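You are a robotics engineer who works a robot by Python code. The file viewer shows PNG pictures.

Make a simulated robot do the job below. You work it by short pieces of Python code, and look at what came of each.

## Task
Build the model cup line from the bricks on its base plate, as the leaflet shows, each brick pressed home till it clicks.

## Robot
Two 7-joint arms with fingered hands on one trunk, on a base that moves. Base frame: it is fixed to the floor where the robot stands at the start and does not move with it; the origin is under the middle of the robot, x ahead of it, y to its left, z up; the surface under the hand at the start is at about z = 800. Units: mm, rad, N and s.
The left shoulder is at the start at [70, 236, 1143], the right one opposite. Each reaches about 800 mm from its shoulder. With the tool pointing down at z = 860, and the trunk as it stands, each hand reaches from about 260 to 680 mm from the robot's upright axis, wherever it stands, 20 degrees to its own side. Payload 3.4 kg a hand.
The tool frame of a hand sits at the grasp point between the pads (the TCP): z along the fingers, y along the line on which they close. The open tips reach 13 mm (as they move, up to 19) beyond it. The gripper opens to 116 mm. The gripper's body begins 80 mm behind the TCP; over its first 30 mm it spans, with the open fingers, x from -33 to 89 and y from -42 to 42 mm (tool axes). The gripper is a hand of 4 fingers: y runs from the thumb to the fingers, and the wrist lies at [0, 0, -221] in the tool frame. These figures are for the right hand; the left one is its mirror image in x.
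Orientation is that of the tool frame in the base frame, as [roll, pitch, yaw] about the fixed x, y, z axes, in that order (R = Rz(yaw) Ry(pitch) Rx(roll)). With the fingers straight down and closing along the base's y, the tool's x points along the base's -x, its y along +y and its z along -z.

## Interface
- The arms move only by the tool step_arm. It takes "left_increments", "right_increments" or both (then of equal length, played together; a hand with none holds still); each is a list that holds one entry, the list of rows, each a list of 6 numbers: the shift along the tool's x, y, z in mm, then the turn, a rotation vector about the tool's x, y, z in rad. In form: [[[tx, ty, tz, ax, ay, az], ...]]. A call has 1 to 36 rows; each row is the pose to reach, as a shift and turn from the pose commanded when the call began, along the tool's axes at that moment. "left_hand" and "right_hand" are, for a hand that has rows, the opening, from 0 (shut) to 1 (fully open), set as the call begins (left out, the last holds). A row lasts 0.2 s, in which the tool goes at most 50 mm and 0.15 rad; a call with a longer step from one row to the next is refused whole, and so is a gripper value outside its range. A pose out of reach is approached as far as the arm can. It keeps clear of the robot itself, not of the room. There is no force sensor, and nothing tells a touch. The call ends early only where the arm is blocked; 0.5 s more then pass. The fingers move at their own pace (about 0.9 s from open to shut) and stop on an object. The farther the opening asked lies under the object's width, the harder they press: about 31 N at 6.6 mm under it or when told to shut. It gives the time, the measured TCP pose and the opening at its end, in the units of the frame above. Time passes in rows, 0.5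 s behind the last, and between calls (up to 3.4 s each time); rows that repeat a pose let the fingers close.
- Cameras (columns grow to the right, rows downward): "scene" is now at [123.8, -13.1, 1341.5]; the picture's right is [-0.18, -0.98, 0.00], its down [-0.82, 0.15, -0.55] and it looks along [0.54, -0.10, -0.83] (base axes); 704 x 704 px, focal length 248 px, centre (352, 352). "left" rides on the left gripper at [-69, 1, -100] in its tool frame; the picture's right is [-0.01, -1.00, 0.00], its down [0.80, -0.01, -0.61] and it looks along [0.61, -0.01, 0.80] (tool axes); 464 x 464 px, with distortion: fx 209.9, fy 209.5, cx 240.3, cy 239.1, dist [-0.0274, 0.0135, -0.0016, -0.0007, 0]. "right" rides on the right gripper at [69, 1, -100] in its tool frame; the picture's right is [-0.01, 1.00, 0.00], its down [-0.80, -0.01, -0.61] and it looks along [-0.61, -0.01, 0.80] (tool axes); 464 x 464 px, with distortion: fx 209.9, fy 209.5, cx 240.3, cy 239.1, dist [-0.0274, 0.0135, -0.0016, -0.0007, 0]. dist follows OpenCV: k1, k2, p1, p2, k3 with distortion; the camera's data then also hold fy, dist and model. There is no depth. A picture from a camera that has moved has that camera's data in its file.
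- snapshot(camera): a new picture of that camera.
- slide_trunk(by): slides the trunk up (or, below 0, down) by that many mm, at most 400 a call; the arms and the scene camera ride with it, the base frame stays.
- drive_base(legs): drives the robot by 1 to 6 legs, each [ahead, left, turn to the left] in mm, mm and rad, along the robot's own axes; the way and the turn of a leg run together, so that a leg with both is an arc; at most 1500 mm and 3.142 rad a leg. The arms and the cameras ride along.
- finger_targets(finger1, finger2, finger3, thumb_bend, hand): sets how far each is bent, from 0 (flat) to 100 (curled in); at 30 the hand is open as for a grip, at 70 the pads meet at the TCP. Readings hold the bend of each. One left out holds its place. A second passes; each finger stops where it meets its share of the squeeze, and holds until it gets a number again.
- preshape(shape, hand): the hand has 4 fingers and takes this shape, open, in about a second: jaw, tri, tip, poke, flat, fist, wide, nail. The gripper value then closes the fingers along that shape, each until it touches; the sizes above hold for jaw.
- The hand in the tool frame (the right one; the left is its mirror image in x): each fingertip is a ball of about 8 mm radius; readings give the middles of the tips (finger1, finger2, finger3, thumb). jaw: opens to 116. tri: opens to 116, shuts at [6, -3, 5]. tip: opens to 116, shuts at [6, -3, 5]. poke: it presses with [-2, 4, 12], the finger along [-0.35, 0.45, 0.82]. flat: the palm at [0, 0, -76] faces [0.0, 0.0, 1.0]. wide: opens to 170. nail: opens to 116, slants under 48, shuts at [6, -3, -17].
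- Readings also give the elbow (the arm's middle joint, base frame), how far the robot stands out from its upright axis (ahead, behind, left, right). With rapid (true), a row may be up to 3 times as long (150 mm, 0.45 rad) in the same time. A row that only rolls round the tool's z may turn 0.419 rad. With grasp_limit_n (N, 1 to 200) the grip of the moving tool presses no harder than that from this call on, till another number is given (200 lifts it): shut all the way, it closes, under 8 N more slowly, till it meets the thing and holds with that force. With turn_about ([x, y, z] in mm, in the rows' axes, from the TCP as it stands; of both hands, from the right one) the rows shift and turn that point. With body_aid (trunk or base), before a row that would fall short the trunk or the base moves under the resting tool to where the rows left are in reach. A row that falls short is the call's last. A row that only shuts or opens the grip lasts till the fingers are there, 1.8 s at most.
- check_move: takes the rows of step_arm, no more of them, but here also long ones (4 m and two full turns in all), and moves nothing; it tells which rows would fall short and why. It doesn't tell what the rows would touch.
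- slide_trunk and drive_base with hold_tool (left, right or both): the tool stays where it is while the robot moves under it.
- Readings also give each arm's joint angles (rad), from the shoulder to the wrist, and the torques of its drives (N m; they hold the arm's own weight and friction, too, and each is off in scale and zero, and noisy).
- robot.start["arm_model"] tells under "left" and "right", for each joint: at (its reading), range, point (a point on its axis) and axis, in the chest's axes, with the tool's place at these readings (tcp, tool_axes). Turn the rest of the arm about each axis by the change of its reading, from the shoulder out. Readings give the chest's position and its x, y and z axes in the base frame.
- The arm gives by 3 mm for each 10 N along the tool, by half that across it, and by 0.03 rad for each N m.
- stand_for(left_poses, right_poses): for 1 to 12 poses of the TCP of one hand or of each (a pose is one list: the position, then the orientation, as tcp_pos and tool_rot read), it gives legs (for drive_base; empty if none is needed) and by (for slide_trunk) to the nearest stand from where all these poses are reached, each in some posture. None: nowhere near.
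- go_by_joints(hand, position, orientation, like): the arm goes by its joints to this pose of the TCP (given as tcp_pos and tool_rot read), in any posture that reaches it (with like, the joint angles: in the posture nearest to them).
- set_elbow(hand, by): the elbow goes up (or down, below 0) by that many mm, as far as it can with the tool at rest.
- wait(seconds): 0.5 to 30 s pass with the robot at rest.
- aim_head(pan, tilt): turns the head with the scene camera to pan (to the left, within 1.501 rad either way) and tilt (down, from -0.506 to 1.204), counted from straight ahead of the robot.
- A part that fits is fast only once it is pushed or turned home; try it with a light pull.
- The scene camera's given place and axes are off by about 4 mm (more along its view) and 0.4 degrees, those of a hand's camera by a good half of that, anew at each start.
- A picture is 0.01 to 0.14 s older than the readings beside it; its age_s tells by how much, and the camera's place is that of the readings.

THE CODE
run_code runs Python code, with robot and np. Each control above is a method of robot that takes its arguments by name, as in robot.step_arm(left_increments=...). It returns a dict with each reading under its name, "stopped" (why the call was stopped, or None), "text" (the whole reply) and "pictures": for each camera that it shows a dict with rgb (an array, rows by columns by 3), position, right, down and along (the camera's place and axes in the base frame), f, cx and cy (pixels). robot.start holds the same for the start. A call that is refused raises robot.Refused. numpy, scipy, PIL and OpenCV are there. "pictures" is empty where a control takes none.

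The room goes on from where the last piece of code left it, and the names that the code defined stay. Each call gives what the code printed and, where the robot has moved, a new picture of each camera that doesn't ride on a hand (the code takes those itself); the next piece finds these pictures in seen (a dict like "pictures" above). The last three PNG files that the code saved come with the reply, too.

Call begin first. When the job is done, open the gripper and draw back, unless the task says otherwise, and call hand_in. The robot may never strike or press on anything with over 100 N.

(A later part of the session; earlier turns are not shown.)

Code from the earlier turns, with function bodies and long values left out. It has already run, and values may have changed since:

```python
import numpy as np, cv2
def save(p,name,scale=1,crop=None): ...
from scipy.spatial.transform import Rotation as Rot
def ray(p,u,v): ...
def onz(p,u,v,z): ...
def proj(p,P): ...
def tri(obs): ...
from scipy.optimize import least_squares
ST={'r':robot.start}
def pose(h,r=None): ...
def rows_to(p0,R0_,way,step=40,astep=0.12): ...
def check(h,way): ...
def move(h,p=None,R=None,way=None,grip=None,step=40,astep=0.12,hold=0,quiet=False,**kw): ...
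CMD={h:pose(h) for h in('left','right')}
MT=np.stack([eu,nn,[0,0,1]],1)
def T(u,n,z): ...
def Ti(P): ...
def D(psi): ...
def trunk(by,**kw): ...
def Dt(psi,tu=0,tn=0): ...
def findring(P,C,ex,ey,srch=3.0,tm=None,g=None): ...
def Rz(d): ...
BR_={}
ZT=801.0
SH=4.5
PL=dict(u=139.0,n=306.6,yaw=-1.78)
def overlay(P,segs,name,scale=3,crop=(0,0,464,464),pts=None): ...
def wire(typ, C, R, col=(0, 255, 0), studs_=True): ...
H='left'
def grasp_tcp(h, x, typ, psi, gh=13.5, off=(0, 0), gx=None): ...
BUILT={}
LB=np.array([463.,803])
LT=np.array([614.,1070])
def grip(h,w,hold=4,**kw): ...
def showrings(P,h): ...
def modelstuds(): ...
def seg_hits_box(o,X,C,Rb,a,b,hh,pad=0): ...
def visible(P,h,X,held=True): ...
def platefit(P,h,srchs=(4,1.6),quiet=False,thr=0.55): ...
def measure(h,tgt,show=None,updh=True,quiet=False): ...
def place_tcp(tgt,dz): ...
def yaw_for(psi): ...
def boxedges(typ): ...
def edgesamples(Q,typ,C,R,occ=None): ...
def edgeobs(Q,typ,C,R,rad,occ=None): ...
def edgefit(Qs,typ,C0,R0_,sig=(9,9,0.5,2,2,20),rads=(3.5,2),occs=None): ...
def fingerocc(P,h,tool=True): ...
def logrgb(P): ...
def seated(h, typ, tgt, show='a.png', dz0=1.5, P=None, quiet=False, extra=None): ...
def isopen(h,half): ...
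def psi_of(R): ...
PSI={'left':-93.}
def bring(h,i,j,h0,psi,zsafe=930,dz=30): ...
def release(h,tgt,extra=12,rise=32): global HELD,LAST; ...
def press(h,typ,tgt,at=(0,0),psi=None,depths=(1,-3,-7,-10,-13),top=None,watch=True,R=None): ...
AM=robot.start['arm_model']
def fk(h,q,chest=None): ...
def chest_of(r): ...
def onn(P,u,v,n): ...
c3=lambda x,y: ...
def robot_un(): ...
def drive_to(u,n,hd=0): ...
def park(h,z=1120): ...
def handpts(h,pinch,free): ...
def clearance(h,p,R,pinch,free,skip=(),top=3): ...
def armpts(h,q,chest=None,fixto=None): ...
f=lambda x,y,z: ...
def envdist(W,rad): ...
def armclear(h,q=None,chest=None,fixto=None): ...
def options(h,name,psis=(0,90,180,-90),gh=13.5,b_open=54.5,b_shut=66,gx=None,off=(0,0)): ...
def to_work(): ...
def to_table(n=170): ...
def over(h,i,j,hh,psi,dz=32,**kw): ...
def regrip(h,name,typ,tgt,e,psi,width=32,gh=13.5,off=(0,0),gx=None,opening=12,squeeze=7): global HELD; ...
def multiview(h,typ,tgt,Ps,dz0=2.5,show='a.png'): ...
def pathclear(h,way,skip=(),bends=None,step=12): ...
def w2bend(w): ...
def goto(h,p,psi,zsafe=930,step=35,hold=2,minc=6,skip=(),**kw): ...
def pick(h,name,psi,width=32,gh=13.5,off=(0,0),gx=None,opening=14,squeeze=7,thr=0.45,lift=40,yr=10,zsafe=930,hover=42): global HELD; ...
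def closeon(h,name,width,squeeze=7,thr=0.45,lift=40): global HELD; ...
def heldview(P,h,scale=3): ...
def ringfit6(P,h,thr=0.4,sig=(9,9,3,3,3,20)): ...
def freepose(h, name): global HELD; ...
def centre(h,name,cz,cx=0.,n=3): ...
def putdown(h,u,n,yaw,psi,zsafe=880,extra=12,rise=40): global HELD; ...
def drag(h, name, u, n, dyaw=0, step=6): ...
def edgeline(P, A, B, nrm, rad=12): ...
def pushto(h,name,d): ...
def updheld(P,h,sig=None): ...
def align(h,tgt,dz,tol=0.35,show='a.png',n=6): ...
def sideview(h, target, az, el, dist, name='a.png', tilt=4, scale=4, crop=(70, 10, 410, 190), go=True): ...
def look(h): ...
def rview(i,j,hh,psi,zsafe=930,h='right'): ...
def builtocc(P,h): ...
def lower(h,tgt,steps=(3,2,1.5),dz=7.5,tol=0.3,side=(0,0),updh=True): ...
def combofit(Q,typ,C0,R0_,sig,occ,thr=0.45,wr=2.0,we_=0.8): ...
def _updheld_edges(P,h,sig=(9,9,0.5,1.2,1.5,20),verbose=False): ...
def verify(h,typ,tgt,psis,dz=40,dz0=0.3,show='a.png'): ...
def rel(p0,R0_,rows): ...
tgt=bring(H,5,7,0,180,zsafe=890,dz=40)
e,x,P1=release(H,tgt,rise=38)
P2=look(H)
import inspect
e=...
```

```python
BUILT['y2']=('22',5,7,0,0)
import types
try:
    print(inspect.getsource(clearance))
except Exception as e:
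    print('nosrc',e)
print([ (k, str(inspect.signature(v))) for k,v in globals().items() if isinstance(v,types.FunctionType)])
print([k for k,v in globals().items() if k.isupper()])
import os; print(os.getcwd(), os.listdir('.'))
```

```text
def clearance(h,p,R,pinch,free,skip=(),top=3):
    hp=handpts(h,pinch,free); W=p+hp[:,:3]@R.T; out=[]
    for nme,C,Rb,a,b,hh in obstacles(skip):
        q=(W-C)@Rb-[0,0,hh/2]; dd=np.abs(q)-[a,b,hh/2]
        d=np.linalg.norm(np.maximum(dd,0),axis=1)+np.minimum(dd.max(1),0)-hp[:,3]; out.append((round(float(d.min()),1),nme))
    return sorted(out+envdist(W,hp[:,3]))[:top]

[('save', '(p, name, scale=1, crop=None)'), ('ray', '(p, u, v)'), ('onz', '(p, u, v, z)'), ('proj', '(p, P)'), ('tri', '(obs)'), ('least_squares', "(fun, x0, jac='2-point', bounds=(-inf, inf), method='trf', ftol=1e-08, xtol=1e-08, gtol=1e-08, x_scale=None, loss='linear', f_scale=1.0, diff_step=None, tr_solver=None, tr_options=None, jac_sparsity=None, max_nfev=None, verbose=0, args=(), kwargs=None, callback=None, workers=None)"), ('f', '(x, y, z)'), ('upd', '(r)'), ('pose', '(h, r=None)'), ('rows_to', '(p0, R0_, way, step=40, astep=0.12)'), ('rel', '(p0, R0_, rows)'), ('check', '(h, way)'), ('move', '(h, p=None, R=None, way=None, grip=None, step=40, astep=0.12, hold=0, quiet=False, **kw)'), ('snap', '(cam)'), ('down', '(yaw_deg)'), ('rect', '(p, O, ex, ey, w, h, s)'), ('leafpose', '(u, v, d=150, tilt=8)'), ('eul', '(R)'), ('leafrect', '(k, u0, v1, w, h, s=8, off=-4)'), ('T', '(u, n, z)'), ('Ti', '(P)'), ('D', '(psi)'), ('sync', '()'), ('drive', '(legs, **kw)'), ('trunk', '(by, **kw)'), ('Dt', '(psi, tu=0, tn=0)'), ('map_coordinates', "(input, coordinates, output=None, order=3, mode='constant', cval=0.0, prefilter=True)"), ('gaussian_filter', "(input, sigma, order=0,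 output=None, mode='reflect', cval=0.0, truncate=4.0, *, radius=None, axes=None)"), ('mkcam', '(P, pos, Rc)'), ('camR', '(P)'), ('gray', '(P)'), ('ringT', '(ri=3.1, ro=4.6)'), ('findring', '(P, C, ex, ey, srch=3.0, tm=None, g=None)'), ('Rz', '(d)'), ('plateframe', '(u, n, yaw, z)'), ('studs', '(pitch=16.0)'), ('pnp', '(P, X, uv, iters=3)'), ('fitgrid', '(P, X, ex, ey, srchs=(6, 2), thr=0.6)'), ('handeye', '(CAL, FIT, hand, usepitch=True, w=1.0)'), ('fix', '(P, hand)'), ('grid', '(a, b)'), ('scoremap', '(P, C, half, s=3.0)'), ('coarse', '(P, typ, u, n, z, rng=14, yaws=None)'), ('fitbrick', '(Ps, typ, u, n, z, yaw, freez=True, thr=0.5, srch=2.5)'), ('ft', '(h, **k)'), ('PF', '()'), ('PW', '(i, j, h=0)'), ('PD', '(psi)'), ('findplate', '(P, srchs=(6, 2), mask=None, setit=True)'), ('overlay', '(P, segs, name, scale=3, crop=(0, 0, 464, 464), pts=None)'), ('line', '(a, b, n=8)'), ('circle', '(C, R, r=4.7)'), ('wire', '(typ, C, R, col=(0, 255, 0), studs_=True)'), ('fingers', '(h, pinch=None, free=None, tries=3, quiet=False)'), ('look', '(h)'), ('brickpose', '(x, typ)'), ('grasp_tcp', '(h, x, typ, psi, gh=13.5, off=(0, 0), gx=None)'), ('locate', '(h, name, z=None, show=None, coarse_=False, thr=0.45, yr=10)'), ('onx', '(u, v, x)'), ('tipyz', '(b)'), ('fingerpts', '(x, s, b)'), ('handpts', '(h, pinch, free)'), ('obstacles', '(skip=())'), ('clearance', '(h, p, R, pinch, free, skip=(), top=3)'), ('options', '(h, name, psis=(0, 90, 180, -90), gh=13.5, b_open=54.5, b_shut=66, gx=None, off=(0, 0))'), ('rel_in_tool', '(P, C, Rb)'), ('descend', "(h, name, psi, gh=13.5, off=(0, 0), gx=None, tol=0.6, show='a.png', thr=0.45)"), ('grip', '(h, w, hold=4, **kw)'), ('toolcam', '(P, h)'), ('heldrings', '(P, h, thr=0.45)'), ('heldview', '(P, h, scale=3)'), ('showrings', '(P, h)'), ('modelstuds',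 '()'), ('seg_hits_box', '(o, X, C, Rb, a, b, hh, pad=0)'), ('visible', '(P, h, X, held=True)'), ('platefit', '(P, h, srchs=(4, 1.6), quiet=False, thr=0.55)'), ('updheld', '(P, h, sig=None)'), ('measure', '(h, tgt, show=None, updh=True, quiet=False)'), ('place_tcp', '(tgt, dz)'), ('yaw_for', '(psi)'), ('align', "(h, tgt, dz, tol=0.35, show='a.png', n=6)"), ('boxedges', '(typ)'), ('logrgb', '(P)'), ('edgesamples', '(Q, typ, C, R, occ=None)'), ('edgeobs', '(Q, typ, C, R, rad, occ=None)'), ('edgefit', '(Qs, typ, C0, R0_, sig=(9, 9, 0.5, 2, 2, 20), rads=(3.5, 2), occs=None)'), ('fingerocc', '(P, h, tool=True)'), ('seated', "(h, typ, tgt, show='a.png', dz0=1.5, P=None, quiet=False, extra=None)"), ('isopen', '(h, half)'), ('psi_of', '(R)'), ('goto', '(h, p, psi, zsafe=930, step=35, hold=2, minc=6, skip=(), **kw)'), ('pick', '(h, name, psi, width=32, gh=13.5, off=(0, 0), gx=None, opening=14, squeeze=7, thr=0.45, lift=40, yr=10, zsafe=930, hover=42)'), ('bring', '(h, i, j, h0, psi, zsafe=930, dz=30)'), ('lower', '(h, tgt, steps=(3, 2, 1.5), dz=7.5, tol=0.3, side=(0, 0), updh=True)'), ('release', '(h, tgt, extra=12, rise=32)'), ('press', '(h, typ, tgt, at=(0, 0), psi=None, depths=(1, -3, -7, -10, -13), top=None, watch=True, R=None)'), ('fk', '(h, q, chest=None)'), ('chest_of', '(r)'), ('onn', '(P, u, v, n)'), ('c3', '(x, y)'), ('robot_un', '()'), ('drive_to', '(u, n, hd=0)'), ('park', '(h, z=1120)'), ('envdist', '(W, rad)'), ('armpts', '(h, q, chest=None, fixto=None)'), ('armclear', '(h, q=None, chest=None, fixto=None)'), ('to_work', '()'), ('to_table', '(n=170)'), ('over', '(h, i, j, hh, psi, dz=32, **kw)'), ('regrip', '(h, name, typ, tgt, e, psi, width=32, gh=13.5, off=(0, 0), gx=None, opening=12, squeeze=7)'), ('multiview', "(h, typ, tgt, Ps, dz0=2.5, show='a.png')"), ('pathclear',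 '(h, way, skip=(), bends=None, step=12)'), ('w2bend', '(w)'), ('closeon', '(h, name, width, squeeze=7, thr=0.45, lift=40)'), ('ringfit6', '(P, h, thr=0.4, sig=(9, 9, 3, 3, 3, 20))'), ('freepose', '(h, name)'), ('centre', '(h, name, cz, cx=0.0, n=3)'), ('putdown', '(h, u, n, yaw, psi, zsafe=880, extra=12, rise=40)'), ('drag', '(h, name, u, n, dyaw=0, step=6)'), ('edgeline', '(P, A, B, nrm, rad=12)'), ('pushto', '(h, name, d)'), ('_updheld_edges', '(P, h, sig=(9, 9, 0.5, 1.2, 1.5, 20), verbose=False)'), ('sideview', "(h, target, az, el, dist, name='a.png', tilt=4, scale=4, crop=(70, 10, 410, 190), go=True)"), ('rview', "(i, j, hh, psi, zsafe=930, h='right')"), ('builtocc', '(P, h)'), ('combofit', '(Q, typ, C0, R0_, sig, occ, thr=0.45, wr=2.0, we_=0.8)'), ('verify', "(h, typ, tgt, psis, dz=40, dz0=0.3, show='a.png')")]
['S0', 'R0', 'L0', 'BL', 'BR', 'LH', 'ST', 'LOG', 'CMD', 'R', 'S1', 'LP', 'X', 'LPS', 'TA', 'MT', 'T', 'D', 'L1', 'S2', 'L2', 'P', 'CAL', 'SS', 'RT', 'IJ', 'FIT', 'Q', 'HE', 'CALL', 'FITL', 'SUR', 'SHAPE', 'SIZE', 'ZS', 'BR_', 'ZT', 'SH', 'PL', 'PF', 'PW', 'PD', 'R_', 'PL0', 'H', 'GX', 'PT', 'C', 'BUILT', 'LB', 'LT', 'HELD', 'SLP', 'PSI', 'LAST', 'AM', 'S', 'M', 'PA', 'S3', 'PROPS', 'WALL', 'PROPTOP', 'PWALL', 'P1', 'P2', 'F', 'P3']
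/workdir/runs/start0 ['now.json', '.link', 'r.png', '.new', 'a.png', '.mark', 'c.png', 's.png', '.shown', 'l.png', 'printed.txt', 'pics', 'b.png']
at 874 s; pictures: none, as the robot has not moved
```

```python
r=ST['r']; print(r['chest position'],robot_un())
for h in('left','right'):
    pts,axs,tcp,Rt=fk(h,r[h+'_joint angles']); print(h,np.round(r[h+'_joint angles'],2),np.round(AM[h]['range'],2).tolist())
    print(Ti(pts).round(), np.linalg.norm(pts[3]-pts[1]),np.linalg.norm(pts[5]-pts[3]),Ti(tcp),Ti(pose(h)[0]))
def chest_at(u,n,z,hd=0):
    cp,cR=chest_of(ST['r']); return T(u,n,z),Rz(hd-robot_un()[2])@cR
def ik(h,p,R,q0,chest=None,elb=None,w=0.02):
    lo,hi=np.array(AM[h]['range']).T; q0=np.clip(q0,lo+.02,hi-.02)
    def f(q):
        pts,axs,tcp,Rt=fk(h,q,chest)
        return np.r_[tcp-p,200*Rot.from_matrix(Rt@R.T).as_rotvec(),(w*(pts[3]-elb) if elb is not None else 3*(q-q0))]
    s=least_squares(f,q0,bounds=(lo+.01,hi-.01)); return s.x,float(np.abs(s.fun[:6]).max())
def explore(h,p,R,stands):
    for st in stands:
        ch=chest_at(*st); q0=np.array(ST['r'][h+'_joint angles']); sg=-1 if h=='left' else 1; out=[]
        for eu_,ez in ((100,-100),(200,0),(200,150),(50,250)):
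            e=T(st[0]+sg*(236+eu_),st[1]+300,st[2]+ez); q,err=ik(h,p,R,q0,ch,e,0.01)
            out.append((round(err,1),Ti(fk(h,q,ch)[0][3]).round().tolist(),armclear(h,q,ch)[0]))
        print(st,out)
for nm,h,psi,gx in (('c2','left',180,19),('c3','left',90,-19),('c3','right',90,19),('k2','right',0,-19),('b4','right',30,-19),('y4','right',0,-19)):
    typ,x=BR_[nm]; p,R=grasp_tcp(h,x,typ,psi,gx=gx); print(nm,h,psi,clearance(h,p,R,60,60,(nm,)))
    explore(h,p,R,[(-100,200,1240),(-100,240,1300),(-100,240,1360)])
```

```text
[-0.2, -23.8, 1231.4] (np.float64(22.480850992941264), np.float64(7.816094845456512), np.float64(-0.5054610095411434))
left [ 1.19  0.01 -1.65  1.53 -1.95  1.48  0.45] [[-1.15, 2.97], [-0.4, 2.57], [-2.57, 2.57], [0.03, 2.51], [-2.86, 2.86], [-2.01, 2.01], [-3.0, 3.0]]
[[-147.   76. 1232.]
 [-214.   77. 1232.]
 [-214.  153. 1201.]
 [-185.  330. 1128.]
 [ -90.  358. 1109.]
 [ 116.  360. 1090.]
 [ 115.  360. 1035.]] 275.01185750356893 304.7971152041157 [114.866 360.708 868.841] [116.446 362.266 869.   ]
right [ 1.88  1.6  -1.59  2.44  1.78 -1.77 -0.73] [[-1.15, 2.97], [-0.4, 2.57], [-2.57, 2.57], [0.03, 2.51], [-2.86, 2.86], [-2.01, 2.01], [-3.0, 3.0]]
[[ 192.   73. 1231.]
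 [ 259.   73. 1231.]
 [ 341.   70. 1230.]
 [ 533.   90. 1236.]
 [ 481.  173. 1261.]
 [ 330.  307. 1301.]
 [ 330.  307. 1246.]] 275.020799258892 304.90225959081675 [ 330.173  307.651 1079.986] [ 330.893  310.366 1080.6  ]
c2 left 180 [(4.1, 'wall'), (18.0, 'prop'), (24.3, 'c1')]
(-100, 200, 1240) [(0.0, [-375.0, 516.0, 1130.0], (4.7, 'leaflet')), (0.0, [-367.0, 531.0, 1170.0], (6.7, 'leaflet')), (0.0, [-339.0, 541.0, 1218.0], (9.0, 'leaflet')), (0.0, [-304.0, 540.0, 1249.0], (10.3, 'leaflet'))]
(-100, 240, 1300) [(0.0, [-375.0, 551.0, 1179.0], (8.8, 'wall')), (0.0, [-365.0, 564.0, 1206.0], (8.6, 'wall')), (0.0, [-335.0, 577.0, 1248.0], (8.6, 'wall')), (0.0, [-306.0, 579.0, 1272.0], (9.1, 'wall'))]
(-100, 240, 1360) [(0.0, [-340.0, 542.0, 1218.0], (9.3, 'leaflet')), (0.0, [-333.0, 550.0, 1231.0], (9.4, 'wall')), (0.0, [-311.0, 561.0, 1259.0], (9.5, 'wall')), (0.0, [-293.0, 564.0, 1272.0], (9.8, 'wall'))]
c3 left 90 [(5.3, 'wall'), (30.3, 'k2'), (32.0, 'leaflet')]
(-100, 200, 1240) [(0.1, [-214.0, 490.0, 1136.0], (-31.7, 'leaflet')), (0.1, [-212.0, 495.0, 1149.0], (-29.1, 'leaflet')), (0.1, [-209.0, 496.0, 1158.0], (-26.9, 'leaflet')), (0.1, [-209.0, 496.0, 1159.0], (-26.8, 'leaflet'))]
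(-100, 240, 1300) [(0.0, [-221.0, 519.0, 1169.0], (-19.0, 'leaflet')), (0.1, [-218.0, 524.0, 1181.0], (-15.5, 'leaflet')), (0.1, [-211.0, 528.0, 1195.0], (-11.7, 'leaflet')), (0.1, [-211.0, 528.0, 1195.0], (-11.6, 'leaflet'))]
(-100, 240, 1360) [(9.7, [-206.0, 490.0, 1202.0], (-21.6, 'leaflet')), (9.7, [-206.0, 490.0, 1202.0], (-21.5, 'leaflet')), (9.7, [-206.0, 490.0, 1202.0], (-21.5, 'leaflet')), (9.7, [-206.0, 490.0, 1202.0], (-21.5, 'leaflet'))]
c3 right 90 [(6.1, 'wall'), (16.2, 'prop'), (32.0, 'leaflet')]
(-100, 200, 1240) [(0.0, [198.0, 512.0, 1132.0], (-32.8, 'leaflet')), (0.0, [189.0, 529.0, 1175.0], (-15.2, 'leaflet')), (0.0, [157.0, 541.0, 1228.0], (-1.3, 'leaflet')), (0.0, [121.0, 541.0, 1259.0], (2.6, 'leaflet'))]
(-100, 240, 1300) [(0.0, [196.0, 549.0, 1184.0], (-8.5, 'leaflet')), (0.0, [185.0, 563.0, 1211.0], (0.1, 'leaflet')), (0.0, [152.0, 578.0, 1255.0], (9.9, 'leaflet')), (0.0, [122.0, 581.0, 1280.0], (13.6, 'leaflet'))]
(-100, 240, 1360) [(0.0, [163.0, 544.0, 1223.0], (-1.4, 'leaflet')), (0.0, [156.0, 552.0, 1237.0], (2.2, 'leaflet')), (0.0, [129.0, 566.0, 1268.0], (8.9, 'leaflet')), (0.0, [110.0, 570.0, 1282.0], (11.6, 'leaflet'))]
k2 right 0 [(14.5, 'wall'), (19.2, 'b4'), (26.3, 'prop')]
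(-100, 200, 1240) [(0.0, [278.0, 484.0, 1151.0], (-31.7, 'leaflet')), (0.0, [264.0, 507.0, 1203.0], (-14.0, 'leaflet')), (0.0, [224.0, 527.0, 1256.0], (-1.1, 'leaflet')), (0.0, [213.0, 530.0, 1266.0], (0.9, 'leaflet'))]
(-100, 240, 1300) [(0.0, [271.0, 533.0, 1220.0], (-5.0, 'leaflet')), (0.0, [258.0, 547.0, 1243.0], (1.1, 'leaflet')), (0.0, [219.0, 569.0, 1284.0], (10.9, 'leaflet')), (0.0, [215.0, 570.0, 1287.0], (11.3, 'leaflet'))]
(-100, 240, 1360) [(0.0, [236.0, 542.0, 1258.0], (2.2, 'leaflet')), (0.0, [230.0, 548.0, 1266.0], (4.4, 'leaflet')), (0.0, [199.0, 566.0, 1294.0], (11.0, 'leaflet')), (0.0, [195.0, 568.0, 1297.0], (11.4, 'leaflet'))]
b4 right 30 [(-2.9, 'prop'), (3.8, 'y4'), (11.6, 'wall')]
(-100, 200, 1240) [(0.0, [321.0, 458.0, 1172.0], (-26.9, 'leaflet')), (0.0, [302.0, 486.0, 1227.0], (-14.4, 'leaflet')), (0.0, [273.0, 504.0, 1262.0], (-5.2, 'leaflet')), (0.0, [273.0, 504.0, 1262.0], (-5.2, 'leaflet'))]
(-100, 240, 1300) [(0.0, [301.0, 523.0, 1260.0], (-2.2, 'leaflet')), (0.0, [293.0, 530.0, 1270.0], (0.8, 'leaflet')), (0.0, [276.0, 543.0, 1287.0], (5.6, 'leaflet')), (0.0, [276.0, 543.0, 1287.0], (5.7, 'leaflet'))]
(-100, 240, 1360) [(0.0, [263.0, 541.0, 1291.0], (5.5, 'leaflet')), (0.0, [267.0, 538.0, 1288.0], (4.8, 'leaflet')), (0.0, [251.0, 550.0, 1301.0], (7.5, 'leaflet')), (0.0, [251.0, 550.0, 1301.0], (7.5, 'leaflet'))]
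y4 right 0 [(10.4, 'wall'), (14.8, 'b4'), (19.4, 'prop')]
(-100, 200, 1240) [(0.0, [339.0, 446.0, 1191.0], (-24.2, 'leaflet')), (0.0, [316.0, 475.0, 1241.0], (-12.5, 'leaflet')), (0.0, [304.0, 484.0, 1256.0], (-8.4, 'leaflet')), (0.0, [304.0, 484.0, 1256.0], (-8.3, 'leaflet'))]
(-100, 240, 1300) [(0.0, [307.0, 521.0, 1284.0], (3.0, 'leaflet')), (0.0, [307.0, 521.0, 1284.0], (3.0, 'leaflet')), (0.0, [307.0, 521.0, 1284.0], (3.0, 'leaflet')), (0.0, [307.0, 521.0, 1284.0], (3.0, 'leaflet'))]
(-100, 240, 1360) [(0.0, [279.0, 534.0, 1300.0], (6.8, 'leaflet')), (0.0, [282.0, 531.0, 1298.0], (6.3, 'leaflet')), (0.0, [279.0, 534.0, 1300.0], (6.8, 'leaflet')), (0.0, [279.0, 534.0, 1300.0], (6.8, 'leaflet'))]
at 874 s; pictures: none, as the robot has not moved
```

```python
for nm,h,psi,gx in (('c2','left',180,19),('c3','right',90,19),('c3','right',-90,19),('k2','right',0,-19),('y4','right',0,-19)):
    typ,x=BR_[nm]; p,R=grasp_tcp(h,x,typ,psi,gx=gx); print(nm,h,psi)
    explore(h,p,R,[(-100,270,1290),(-100,270,1340)])
park('left'); trunk(1315-ST['r']['chest position'][2]); to_table(200)
print({k:v for k,v in ST['r'].items() if 'stand' in k or 'out' in k})
```

```text
c2 left 180
(-100, 270, 1290) [(0.0, [-394.0, 579.0, 1174.0], (8.0, 'wall')), (0.0, [-383.0, 594.0, 1203.0], (7.9, 'wall')), (0.0, [-348.0, 609.0, 1252.0], (7.8, 'wall')), (0.0, [-312.0, 611.0, 1282.0], (8.0, 'wall'))]
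(-100, 270, 1340) [(0.0, [-370.0, 576.0, 1209.0], (8.3, 'wall')), (0.0, [-361.0, 586.0, 1227.0], (8.1, 'wall')), (0.0, [-331.0, 601.0, 1263.0], (8.1, 'wall')), (0.0, [-306.0, 604.0, 1284.0], (8.2, 'wall'))]
c3 right 90
(-100, 270, 1290) [(0.0, [213.0, 577.0, 1179.0], (-2.5, 'leaflet')), (0.0, [200.0, 592.0, 1208.0], (7.3, 'leaflet')), (0.0, [163.0, 609.0, 1258.0], (16.9, 'leaflet')), (0.0, [128.0, 612.0, 1287.0], (19.1, 'leaflet'))]
(-100, 270, 1340) [(0.0, [189.0, 576.0, 1214.0], (4.1, 'leaflet')), (0.0, [180.0, 586.0, 1232.0], (9.3, 'leaflet')), (0.0, [147.0, 603.0, 1270.0], (16.9, 'leaflet')), (0.0, [122.0, 607.0, 1290.0], (18.4, 'leaflet'))]
c3 right -90
(-100, 270, 1290) [(0.0, [241.0, 571.0, 1191.0], (-1.1, 'leaflet')), (0.0, [228.0, 586.0, 1220.0], (7.9, 'leaflet')), (0.0, [188.0, 606.0, 1268.0], (17.5, 'leaflet')), (0.0, [163.0, 611.0, 1289.0], (18.4, 'wall'))]
(-100, 270, 1340) [(0.0, [216.0, 574.0, 1227.0], (6.2, 'leaflet')), (0.0, [207.0, 584.0, 1242.0], (9.9, 'leaflet')), (0.0, [172.0, 603.0, 1280.0], (17.3, 'leaflet')), (0.0, [154.0, 607.0, 1294.0], (18.5, 'wall'))]
k2 right 0
(-100, 270, 1290) [(0.0, [286.0, 557.0, 1222.0], (0.7, 'leaflet')), (0.0, [272.0, 571.0, 1245.0], (6.6, 'leaflet')), (0.0, [230.0, 595.0, 1288.0], (15.6, 'leaflet')), (0.0, [230.0, 595.0, 1288.0], (15.6, 'leaflet'))]
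(-100, 270, 1340) [(0.0, [258.0, 569.0, 1256.0], (7.4, 'leaflet')), (0.0, [251.0, 575.0, 1265.0], (9.9, 'leaflet')), (0.0, [215.0, 597.0, 1298.0], (16.3, 'leaflet')), (0.0, [215.0, 597.0, 1298.0], (16.3, 'leaflet'))]
y4 right 0
(-100, 270, 1290) [(0.0, [329.0, 532.0, 1283.0], (4.9, 'leaflet')), (0.0, [329.0, 532.0, 1283.0], (4.9, 'leaflet')), (0.0, [329.0, 532.0, 1283.0], (4.9, 'leaflet')), (0.0, [329.0, 532.0, 1283.0], (4.9, 'leaflet'))]
(-100, 270, 1340) [(0.0, [307.0, 549.0, 1301.0], (9.3, 'leaflet')), (0.0, [307.0, 549.0, 1301.0], (9.3, 'leaflet')), (0.0, [307.0, 549.0, 1301.0], (9.3, 'leaflet')), (0.0, [307.0, 549.0, 1301.0], (9.3, 'leaflet'))]
chest [-0.1, -22.4, 1316.7] None
robot u,n [-99.  42.] heading -0.5 None
   chest [-98.5  44.   -0.5]
robot u,n [-97. 199.] heading -0.6 None
   chest [-100.7  199.    -0.6]
{'stands out': [388.0, 263.0, 574.0, 575.0]}
at 886 s; pictures: scene
```

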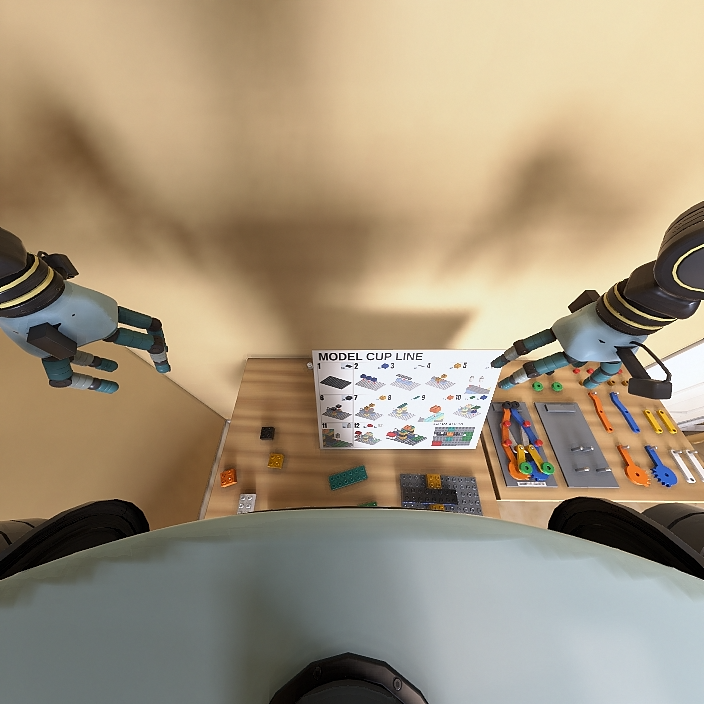

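```python
print(PSI, Ti(CMD['left'][0]))
goto('left',T(-300,670,930),90,zsafe=1000,grip=30/116,hold=3); print(armclear('left'),ST['r']['left_elbow'])
PA=look('left'); save(PA,'a.png',2)
move('left',T(-260,670,1000),Dt(90,0,-20),hold=3); print(armclear('left'), Ti(pose('left')[1][:,2]))
PB=look('left'); save(PB,'b.png',2)
```

```text
{'left': np.float64(26.402409758371235), 'right': 0} [-402.022  500.125 1205.7  ]
left at [731.1  54.7 931.5] err [-0.8 -2.5  1.5] rot err [ 0.002  0.002 -0.003] w 29.4
[(41.4, 'wall'), (107.5, 'leaflet'), ('leftwall', 233)] [613.1, 324.8, 1239.4]
left at [719.   17.5 999. ] err [ 0.6 -2.  -1. ] rot err [-0.002 -0.003  0.002] w 29.4
[(43.5, 'wall'), (170.8, 'leaflet'), ('leftwall', 205)] [ 0.343  0.004 -0.939]
at 891 s; pictures: scene, a.png, b.png
```

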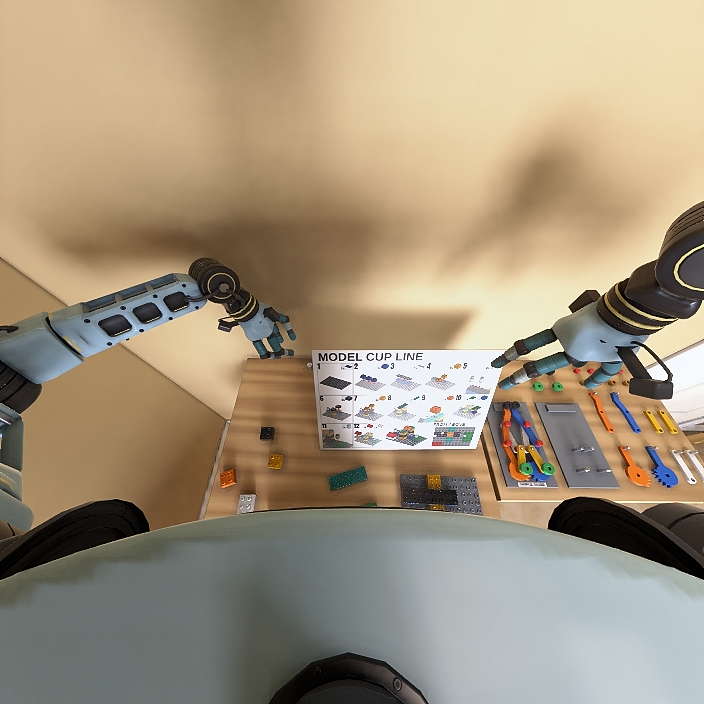

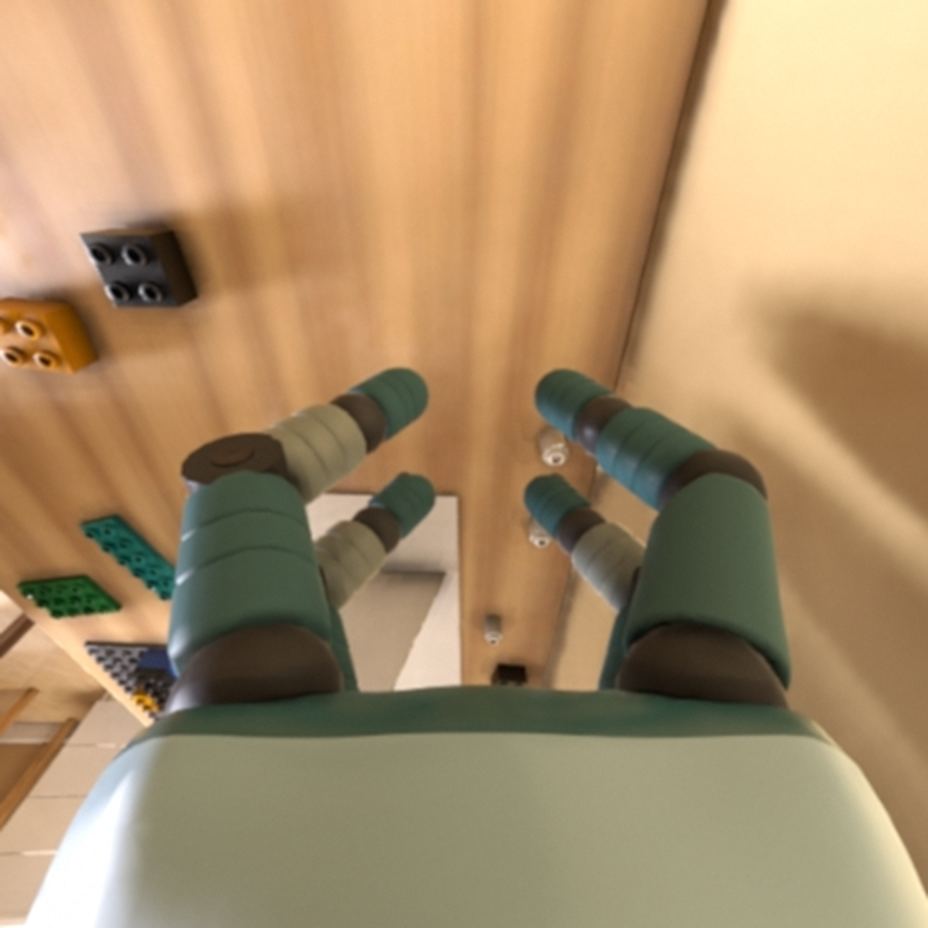

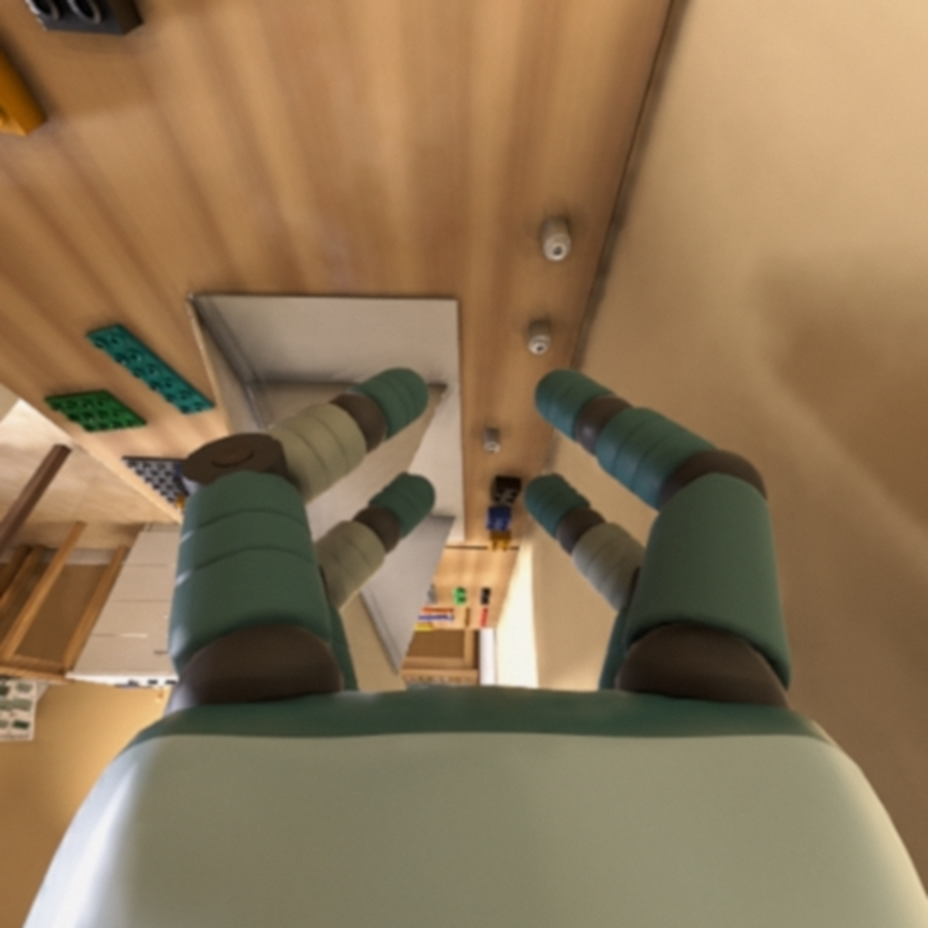

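```python
def onu(P,px,py,u):
    d=ray(P,px,py); d=d[1] if isinstance(d,tuple) else d
    o=Ti(P['position']); d=Ti(d); return o+d*(u-o[0])/d[0]
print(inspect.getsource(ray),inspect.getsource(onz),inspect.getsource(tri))
for px in ((447,385),(452,517),(458,298),(464,540),(190,295)): print(px,Ti(onz(PB,px[0]/2,px[1]/2,803)).round())
print(Ti(onz(PA,447/2,574/2,803)).round(), Ti(onz(PA,458/2,495/2,803)).round())
print('apex2',onu(PB,200,336,155).round())
for nm,px in (('c1',(556,249)),('c2',(539,347)),('c3',(492,446))): print(nm,Ti(onz(PB,px[0]/2,px[1]/2,824.7)).round(1))
move('left',T(-275,665,930),Dt(90,0,-45),grip=0.7,hold=4); print(armclear('left'),clearance('left',*CMD['left'],40,40))
PC=look('left'); save(PC,'a.png',2)
```

```text
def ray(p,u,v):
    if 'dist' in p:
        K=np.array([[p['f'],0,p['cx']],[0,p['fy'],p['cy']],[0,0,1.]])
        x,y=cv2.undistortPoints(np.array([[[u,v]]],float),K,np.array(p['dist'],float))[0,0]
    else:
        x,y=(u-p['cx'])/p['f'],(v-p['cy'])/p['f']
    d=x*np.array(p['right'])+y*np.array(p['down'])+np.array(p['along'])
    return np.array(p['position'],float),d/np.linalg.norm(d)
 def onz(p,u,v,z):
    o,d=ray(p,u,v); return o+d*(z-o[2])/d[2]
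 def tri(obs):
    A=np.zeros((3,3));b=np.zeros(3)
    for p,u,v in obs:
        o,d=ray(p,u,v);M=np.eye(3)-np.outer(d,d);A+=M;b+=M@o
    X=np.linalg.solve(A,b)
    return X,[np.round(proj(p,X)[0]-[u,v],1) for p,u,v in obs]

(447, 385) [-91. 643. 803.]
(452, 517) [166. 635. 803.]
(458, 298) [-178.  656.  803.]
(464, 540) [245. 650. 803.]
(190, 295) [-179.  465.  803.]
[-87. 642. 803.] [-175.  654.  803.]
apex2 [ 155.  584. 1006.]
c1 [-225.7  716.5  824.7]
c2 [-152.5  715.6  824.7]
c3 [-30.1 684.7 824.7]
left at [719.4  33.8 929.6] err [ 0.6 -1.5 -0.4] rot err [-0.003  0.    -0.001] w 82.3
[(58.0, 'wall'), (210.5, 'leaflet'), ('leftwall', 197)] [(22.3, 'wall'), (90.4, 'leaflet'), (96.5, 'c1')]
at 893 s; pictures: scene, a.png
```

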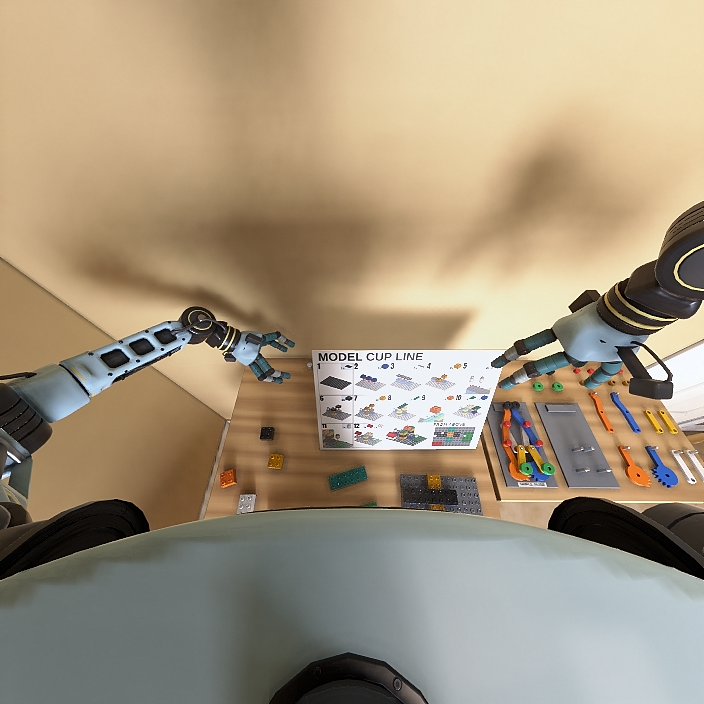

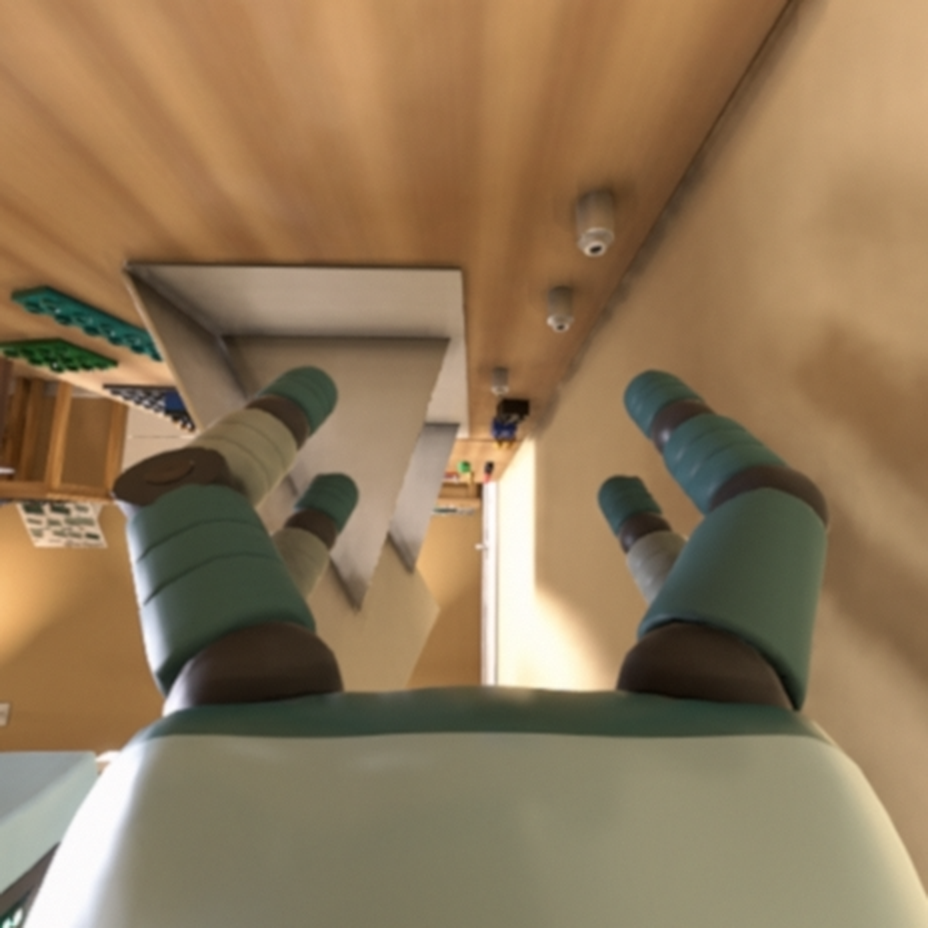

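```python
print('foot1',Ti(tri([(PB,447/2,385/2),(PC,449/2,339/2)])[0]).round(),'foot2',Ti(tri([(PB,452/2,517/2),(PC,459/2,424/2)])[0]).round(),'apex2',Ti(tri([(PB,200,336),(PC,207,286)])[0]).round())
print('apex1',onu(PC,179,305,-90).round(),'corner',onu(PC,220,305,243).round(), 'foot',Ti(onz(PC,449/2,339/2,804)).round(),Ti(onz(PC,459/2,424/2,804)).round())
for nm,a,b in (('c1',(556,249),(596,248)),('c2',(539,347),(561,326)),('c3',(492,446),(501,392))): print(nm,Ti(tri([(PB,a[0]/2,a[1]/2),(PC,b[0]/2,b[1]/2)])[0]).round(1))
for px in ((790,0),(690,160),(600,315),(560,385)): print('back edge',Ti(onz(PC,px[0]/2,px[1]/2,801)).round())
PROPS=[(-90,643),(158,638)]; PROPTOP=(584,1010)
def envdist(W,rad):
    q=Ti(W); e=(LT-LB)/np.linalg.norm(LT-LB); s=np.clip((q[:,1:]-LB)@e,0,np.linalg.norm(LT-LB))
    d2=np.linalg.norm(q[:,1:]-LB-s[:,None]*e,axis=1); du=np.maximum(np.maximum(-183-q[:,0],q[:,0]-245),0)
    out=[(round(float((np.hypot(d2,du)-rad).min()),1),'leaflet'),(round(float((759-0.021*(q[:,0]+427)-q[:,1]-rad).min()),1),'wall')]
    for u,n in PROPS:
        A=np.array([n,803.]);B=np.array(PROPTOP,float); t=np.clip((q[:,1:]-A)@(B-A)/((B-A)@(B-A)),0,1)
        d=np.linalg.norm(q[:,1:]-A-t[:,None]*(B-A),axis=1)
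        behind=(q[:,1:]-LB)@np.array([e[1],-e[0]])>0; inside=behind&((q[:,1:]-A)@np.array([(B-A)[1],-(B-A)[0]])<0)
        d=np.where(inside,0,d)
        out.append((round(float((np.hypot(d,np.maximum(np.abs(q[:,0]-u)-3,0))-rad).min()),1),'prop'))
    return out
BR_['c1']=('cup',np.array([-224,716.5,824.7,0.])); BR_['c2']=('cup',np.array([-151,716,824.7,0.])); BR_['c3']=('cup',np.array([-25,684.5,824.7,0.]))
def grasp_t(h,name,R,gx,gh=13.5):
    typ,x=BR_[name]; return T(x[0],x[1],ZT+gh)-R@np.array([gx,0,5.])
for nm in('c1','c2'):
  for psi in (180,165,150,135):
    for tu in (0,4,7):
        R=Dt(psi,tu,0); p=grasp_t('left',nm,R,19); print(nm,psi,tu,Ti(R[:,2]).round(2),clearance('left',p,R,58,58,(nm,)),'low tip',round(min((p+R@np.array([x,y,5]))[2] for x in(-19,19) for y in(-22,22))-ZT-8,1))
```

```text
foot1 [-94. 643. 806.] foot2 [157. 637. 807.] apex2 [ 159.  582. 1005.]
apex1 [ -90.  580. 1009.] corner [ 243.  609. 1069.] foot [-90. 642. 804.] [170. 638. 804.]
c1 [-226.6  716.9  826.1]
c2 [-153.1  715.8  825.4]
c3 [-33.5 684.9 827.2]
back edge [-297.  754.  801.]
back edge [-247.  752.  801.]
back edge [-122.  750.  801.]
back edge [ 20. 749. 801.]
c1 180 0 [ 0.  0. -1.] [(6.2, 'wall'), (21.8, 'c2'), (53.6, 'leaflet')] low tip 5.5
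c1 180 4 [ 0.    0.07 -1.  ] [(13.1, 'wall'), (21.8, 'c2'), (41.2, 'leaflet')] low tip 2.8
c1 180 7 [-0.    0.12 -0.99] [(18.2, 'wall'), (21.7, 'c2'), (33.1, 'leaflet')] low tip 0.9
c1 165 0 [ 0.  0. -1.] [(6.9, 'wall'), (23.0, 'c2'), (56.3, 'leaflet')] low tip 5.5
c1 165 4 [ 0.    0.07 -1.  ] [(13.7, 'wall'), (22.7, 'c2'), (44.2, 'leaflet')] low tip 2.5
c1 165 7 [-0.    0.12 -0.99] [(18.8, 'wall'), (22.6, 'c2'), (36.3, 'leaflet')] low tip 0.3
c1 150 0 [ 0.  0. -1.] [(2.0, 'wall'), (27.7, 'c2'), (60.0, 'leaflet')] low tip 5.5
c1 150 4 [ 0.    0.07 -1.  ] [(5.5, 'wall'), (27.7, 'c2'), (48.0, 'leaflet')] low tip 2.4
c1 150 7 [-0.    0.12 -0.99] [(8.2, 'wall'), (27.7, 'c2'), (40.2, 'leaflet')] low tip 0.1
c1 135 0 [ 0.  0. -1.] [(-8.4, 'wall'), (35.3, 'c2'), (64.5, 'leaflet')] low tip 5.5
c1 135 4 [ 0.    0.07 -1.  ] [(-4.8, 'wall'), (35.4, 'c2'), (52.4, 'leaflet')] low tip 2.5
c1 135 7 [-0.    0.12 -0.99] [(-2.0, 'wall'), (35.6, 'c2'), (44.5, 'leaflet')] low tip 0.3
c2 180 0 [ 0.  0. -1.] [(5.2, 'wall'), (21.8, 'c1'), (29.2, 'prop')] low tip 5.5
c2 180 4 [ 0.    0.07 -1.  ] [(12.0, 'wall'), (21.8, 'c1'), (29.0, 'prop')] low tip 2.8
c2 180 7 [-0.    0.12 -0.99] [(17.2, 'wall'), (20.9, 'leaflet'), (21.7, 'c1')] low tip 0.9
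c2 165 0 [ 0.  0. -1.] [(5.8, 'wall'), (21.5, 'c1'), (31.8, 'prop')] low tip 5.5
c2 165 4 [ 0.    0.07 -1.  ] [(12.7, 'wall'), (21.7, 'c1'), (28.1, 'prop')] low tip 2.5
c2 165 7 [-0.    0.12 -0.99] [(17.8, 'wall'), (21.4, 'leaflet'), (22.0, 'c1')] low tip 0.3
c2 150 0 [ 0.  0. -1.] [(1.0, 'wall'), (10.9, 'c1'), (34.2, 'prop')] low tip 5.5
c2 150 4 [ 0.    0.07 -1.  ] [(4.5, 'wall'), (11.0, 'c1'), (31.4, 'prop')] low tip 2.4
c2 150 7 [-0.    0.12 -0.99] [(7.2, 'wall'), (11.1, 'c1'), (22.9, 'leaflet')] low tip 0.1
c2 135 0 [ 0.  0. -1.] [(-9.4, 'wall'), (7.0, 'c1'), (44.7, 'prop')] low tip 5.5
c2 135 4 [ 0.    0.07 -1.  ] [(-5.8, 'wall'), (6.8, 'c1'), (35.2, 'leaflet')] low tip 2.5
c2 135 7 [-0.    0.12 -0.99] [(-3.1, 'wall'), (6.7, 'c1'), (25.4, 'leaflet')] low tip 0.3
at 893 s; pictures: none, as the robot has not moved
```

```python
def smove(h,way,minc=5,skip=(),step=25,astep=0.12,hold=2,mina=3,quiet=False,**kw):
    t=check(h,way)
    if not t.startswith('every'): print(t); raise Exception('not in reach')
    b=None if kw.get('grip') is None else (w2bend(kw['grip']*116),)*2
    c=pathclear(h,way,skip,b,step=6)
    q=np.array(ST['r'][h+'_joint angles']); ca=(999,); off=pose(h)[0]-fk(h,q)[2]
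    for p,R in rows_to(*CMD[h],way,30,0.25):
        q,err=ik(h,p-off,R,q); a=armclear(h,q,fixto=p)[0]
        if a[0]<ca[0]: ca=(*a,Ti(p).round())
    if c[0]<minc or ca[0]<mina: print(c,ca); raise Exception('too tight')
    r=move(h,way=way,step=step,astep=astep,hold=hold,quiet=True,**kw); assert not r['stopped']
    a=psi_of(CMD[h][1]); PSI[h]=a+360*np.round((PSI[h]-a)/360)
    if not quiet: print(h,'at',Ti(pose(h)[0]).round(1),'hand path',c[:2],'arm path',ca[:2],'arm now',armclear(h)[0],'elbow',Ti(r[h+'_elbow']).round())
    return r
def loccup(h,name,show='a.png',P=None,srch=6):
    typ,x=BR_[name]; P=P or look(h); z=ZT+19.2+SH; X=T(x[0],x[1],z)
    for s in (srch,2):
        a=findring(P,X,MT[:,0],MT[:,1],s); X=onz(P,*a[0],z)
    g=Ti(X); C,R,y,rms,n=edgefit(P,'cup',T(g[0],g[1],ZT),MT,(9,9,0.7,0.3,0.3,0.1),occs=[fingerocc(P,h,False)])
    print(name,'ring',g[:2].round(2),round(a[1],2),'edges',Ti(C).round(2),round(rms,2),n)
    BR_[name]=('cup',np.array([g[0],g[1],z,0.]))
    if show:
        uv=proj(P,X-[0,0,10])[0].astype(int); w=70; x0,y0=np.clip(uv-w,0,464-2*w)
        overlay(P,wire('cup',T(g[0],g[1],ZT),MT),show,6,(x0,y0,x0+2*w,y0+2*w))
    return P
BR_['c1']=('cup',np.array([-225,716.5,824.7,0.]))
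R=Dt(180,4,0); p=grasp_t('left','c1',R,19)
smove('left',[(T(-290,655,920),D(90)),(T(-280,655,900),D(135)),(T(-250,660,880),D(180)),(p+T(0,-6,35),R)],grip=34/116,hold=3)
P=loccup('left','c1'); save(P,'b.png',2)
```

```text
left at [-224.   691.5  851.8] hand path (19.1, 'wall') arm path (26.8, 'leaflet') arm now (26.3, 'leaflet') elbow [-439.  489. 1183.]
c1 ring [-224.63  717.6 ] 0.59 edges [-224.81  717.5   801.02] 0.68 45
at 898 s; pictures: scene, a.png, b.png
```

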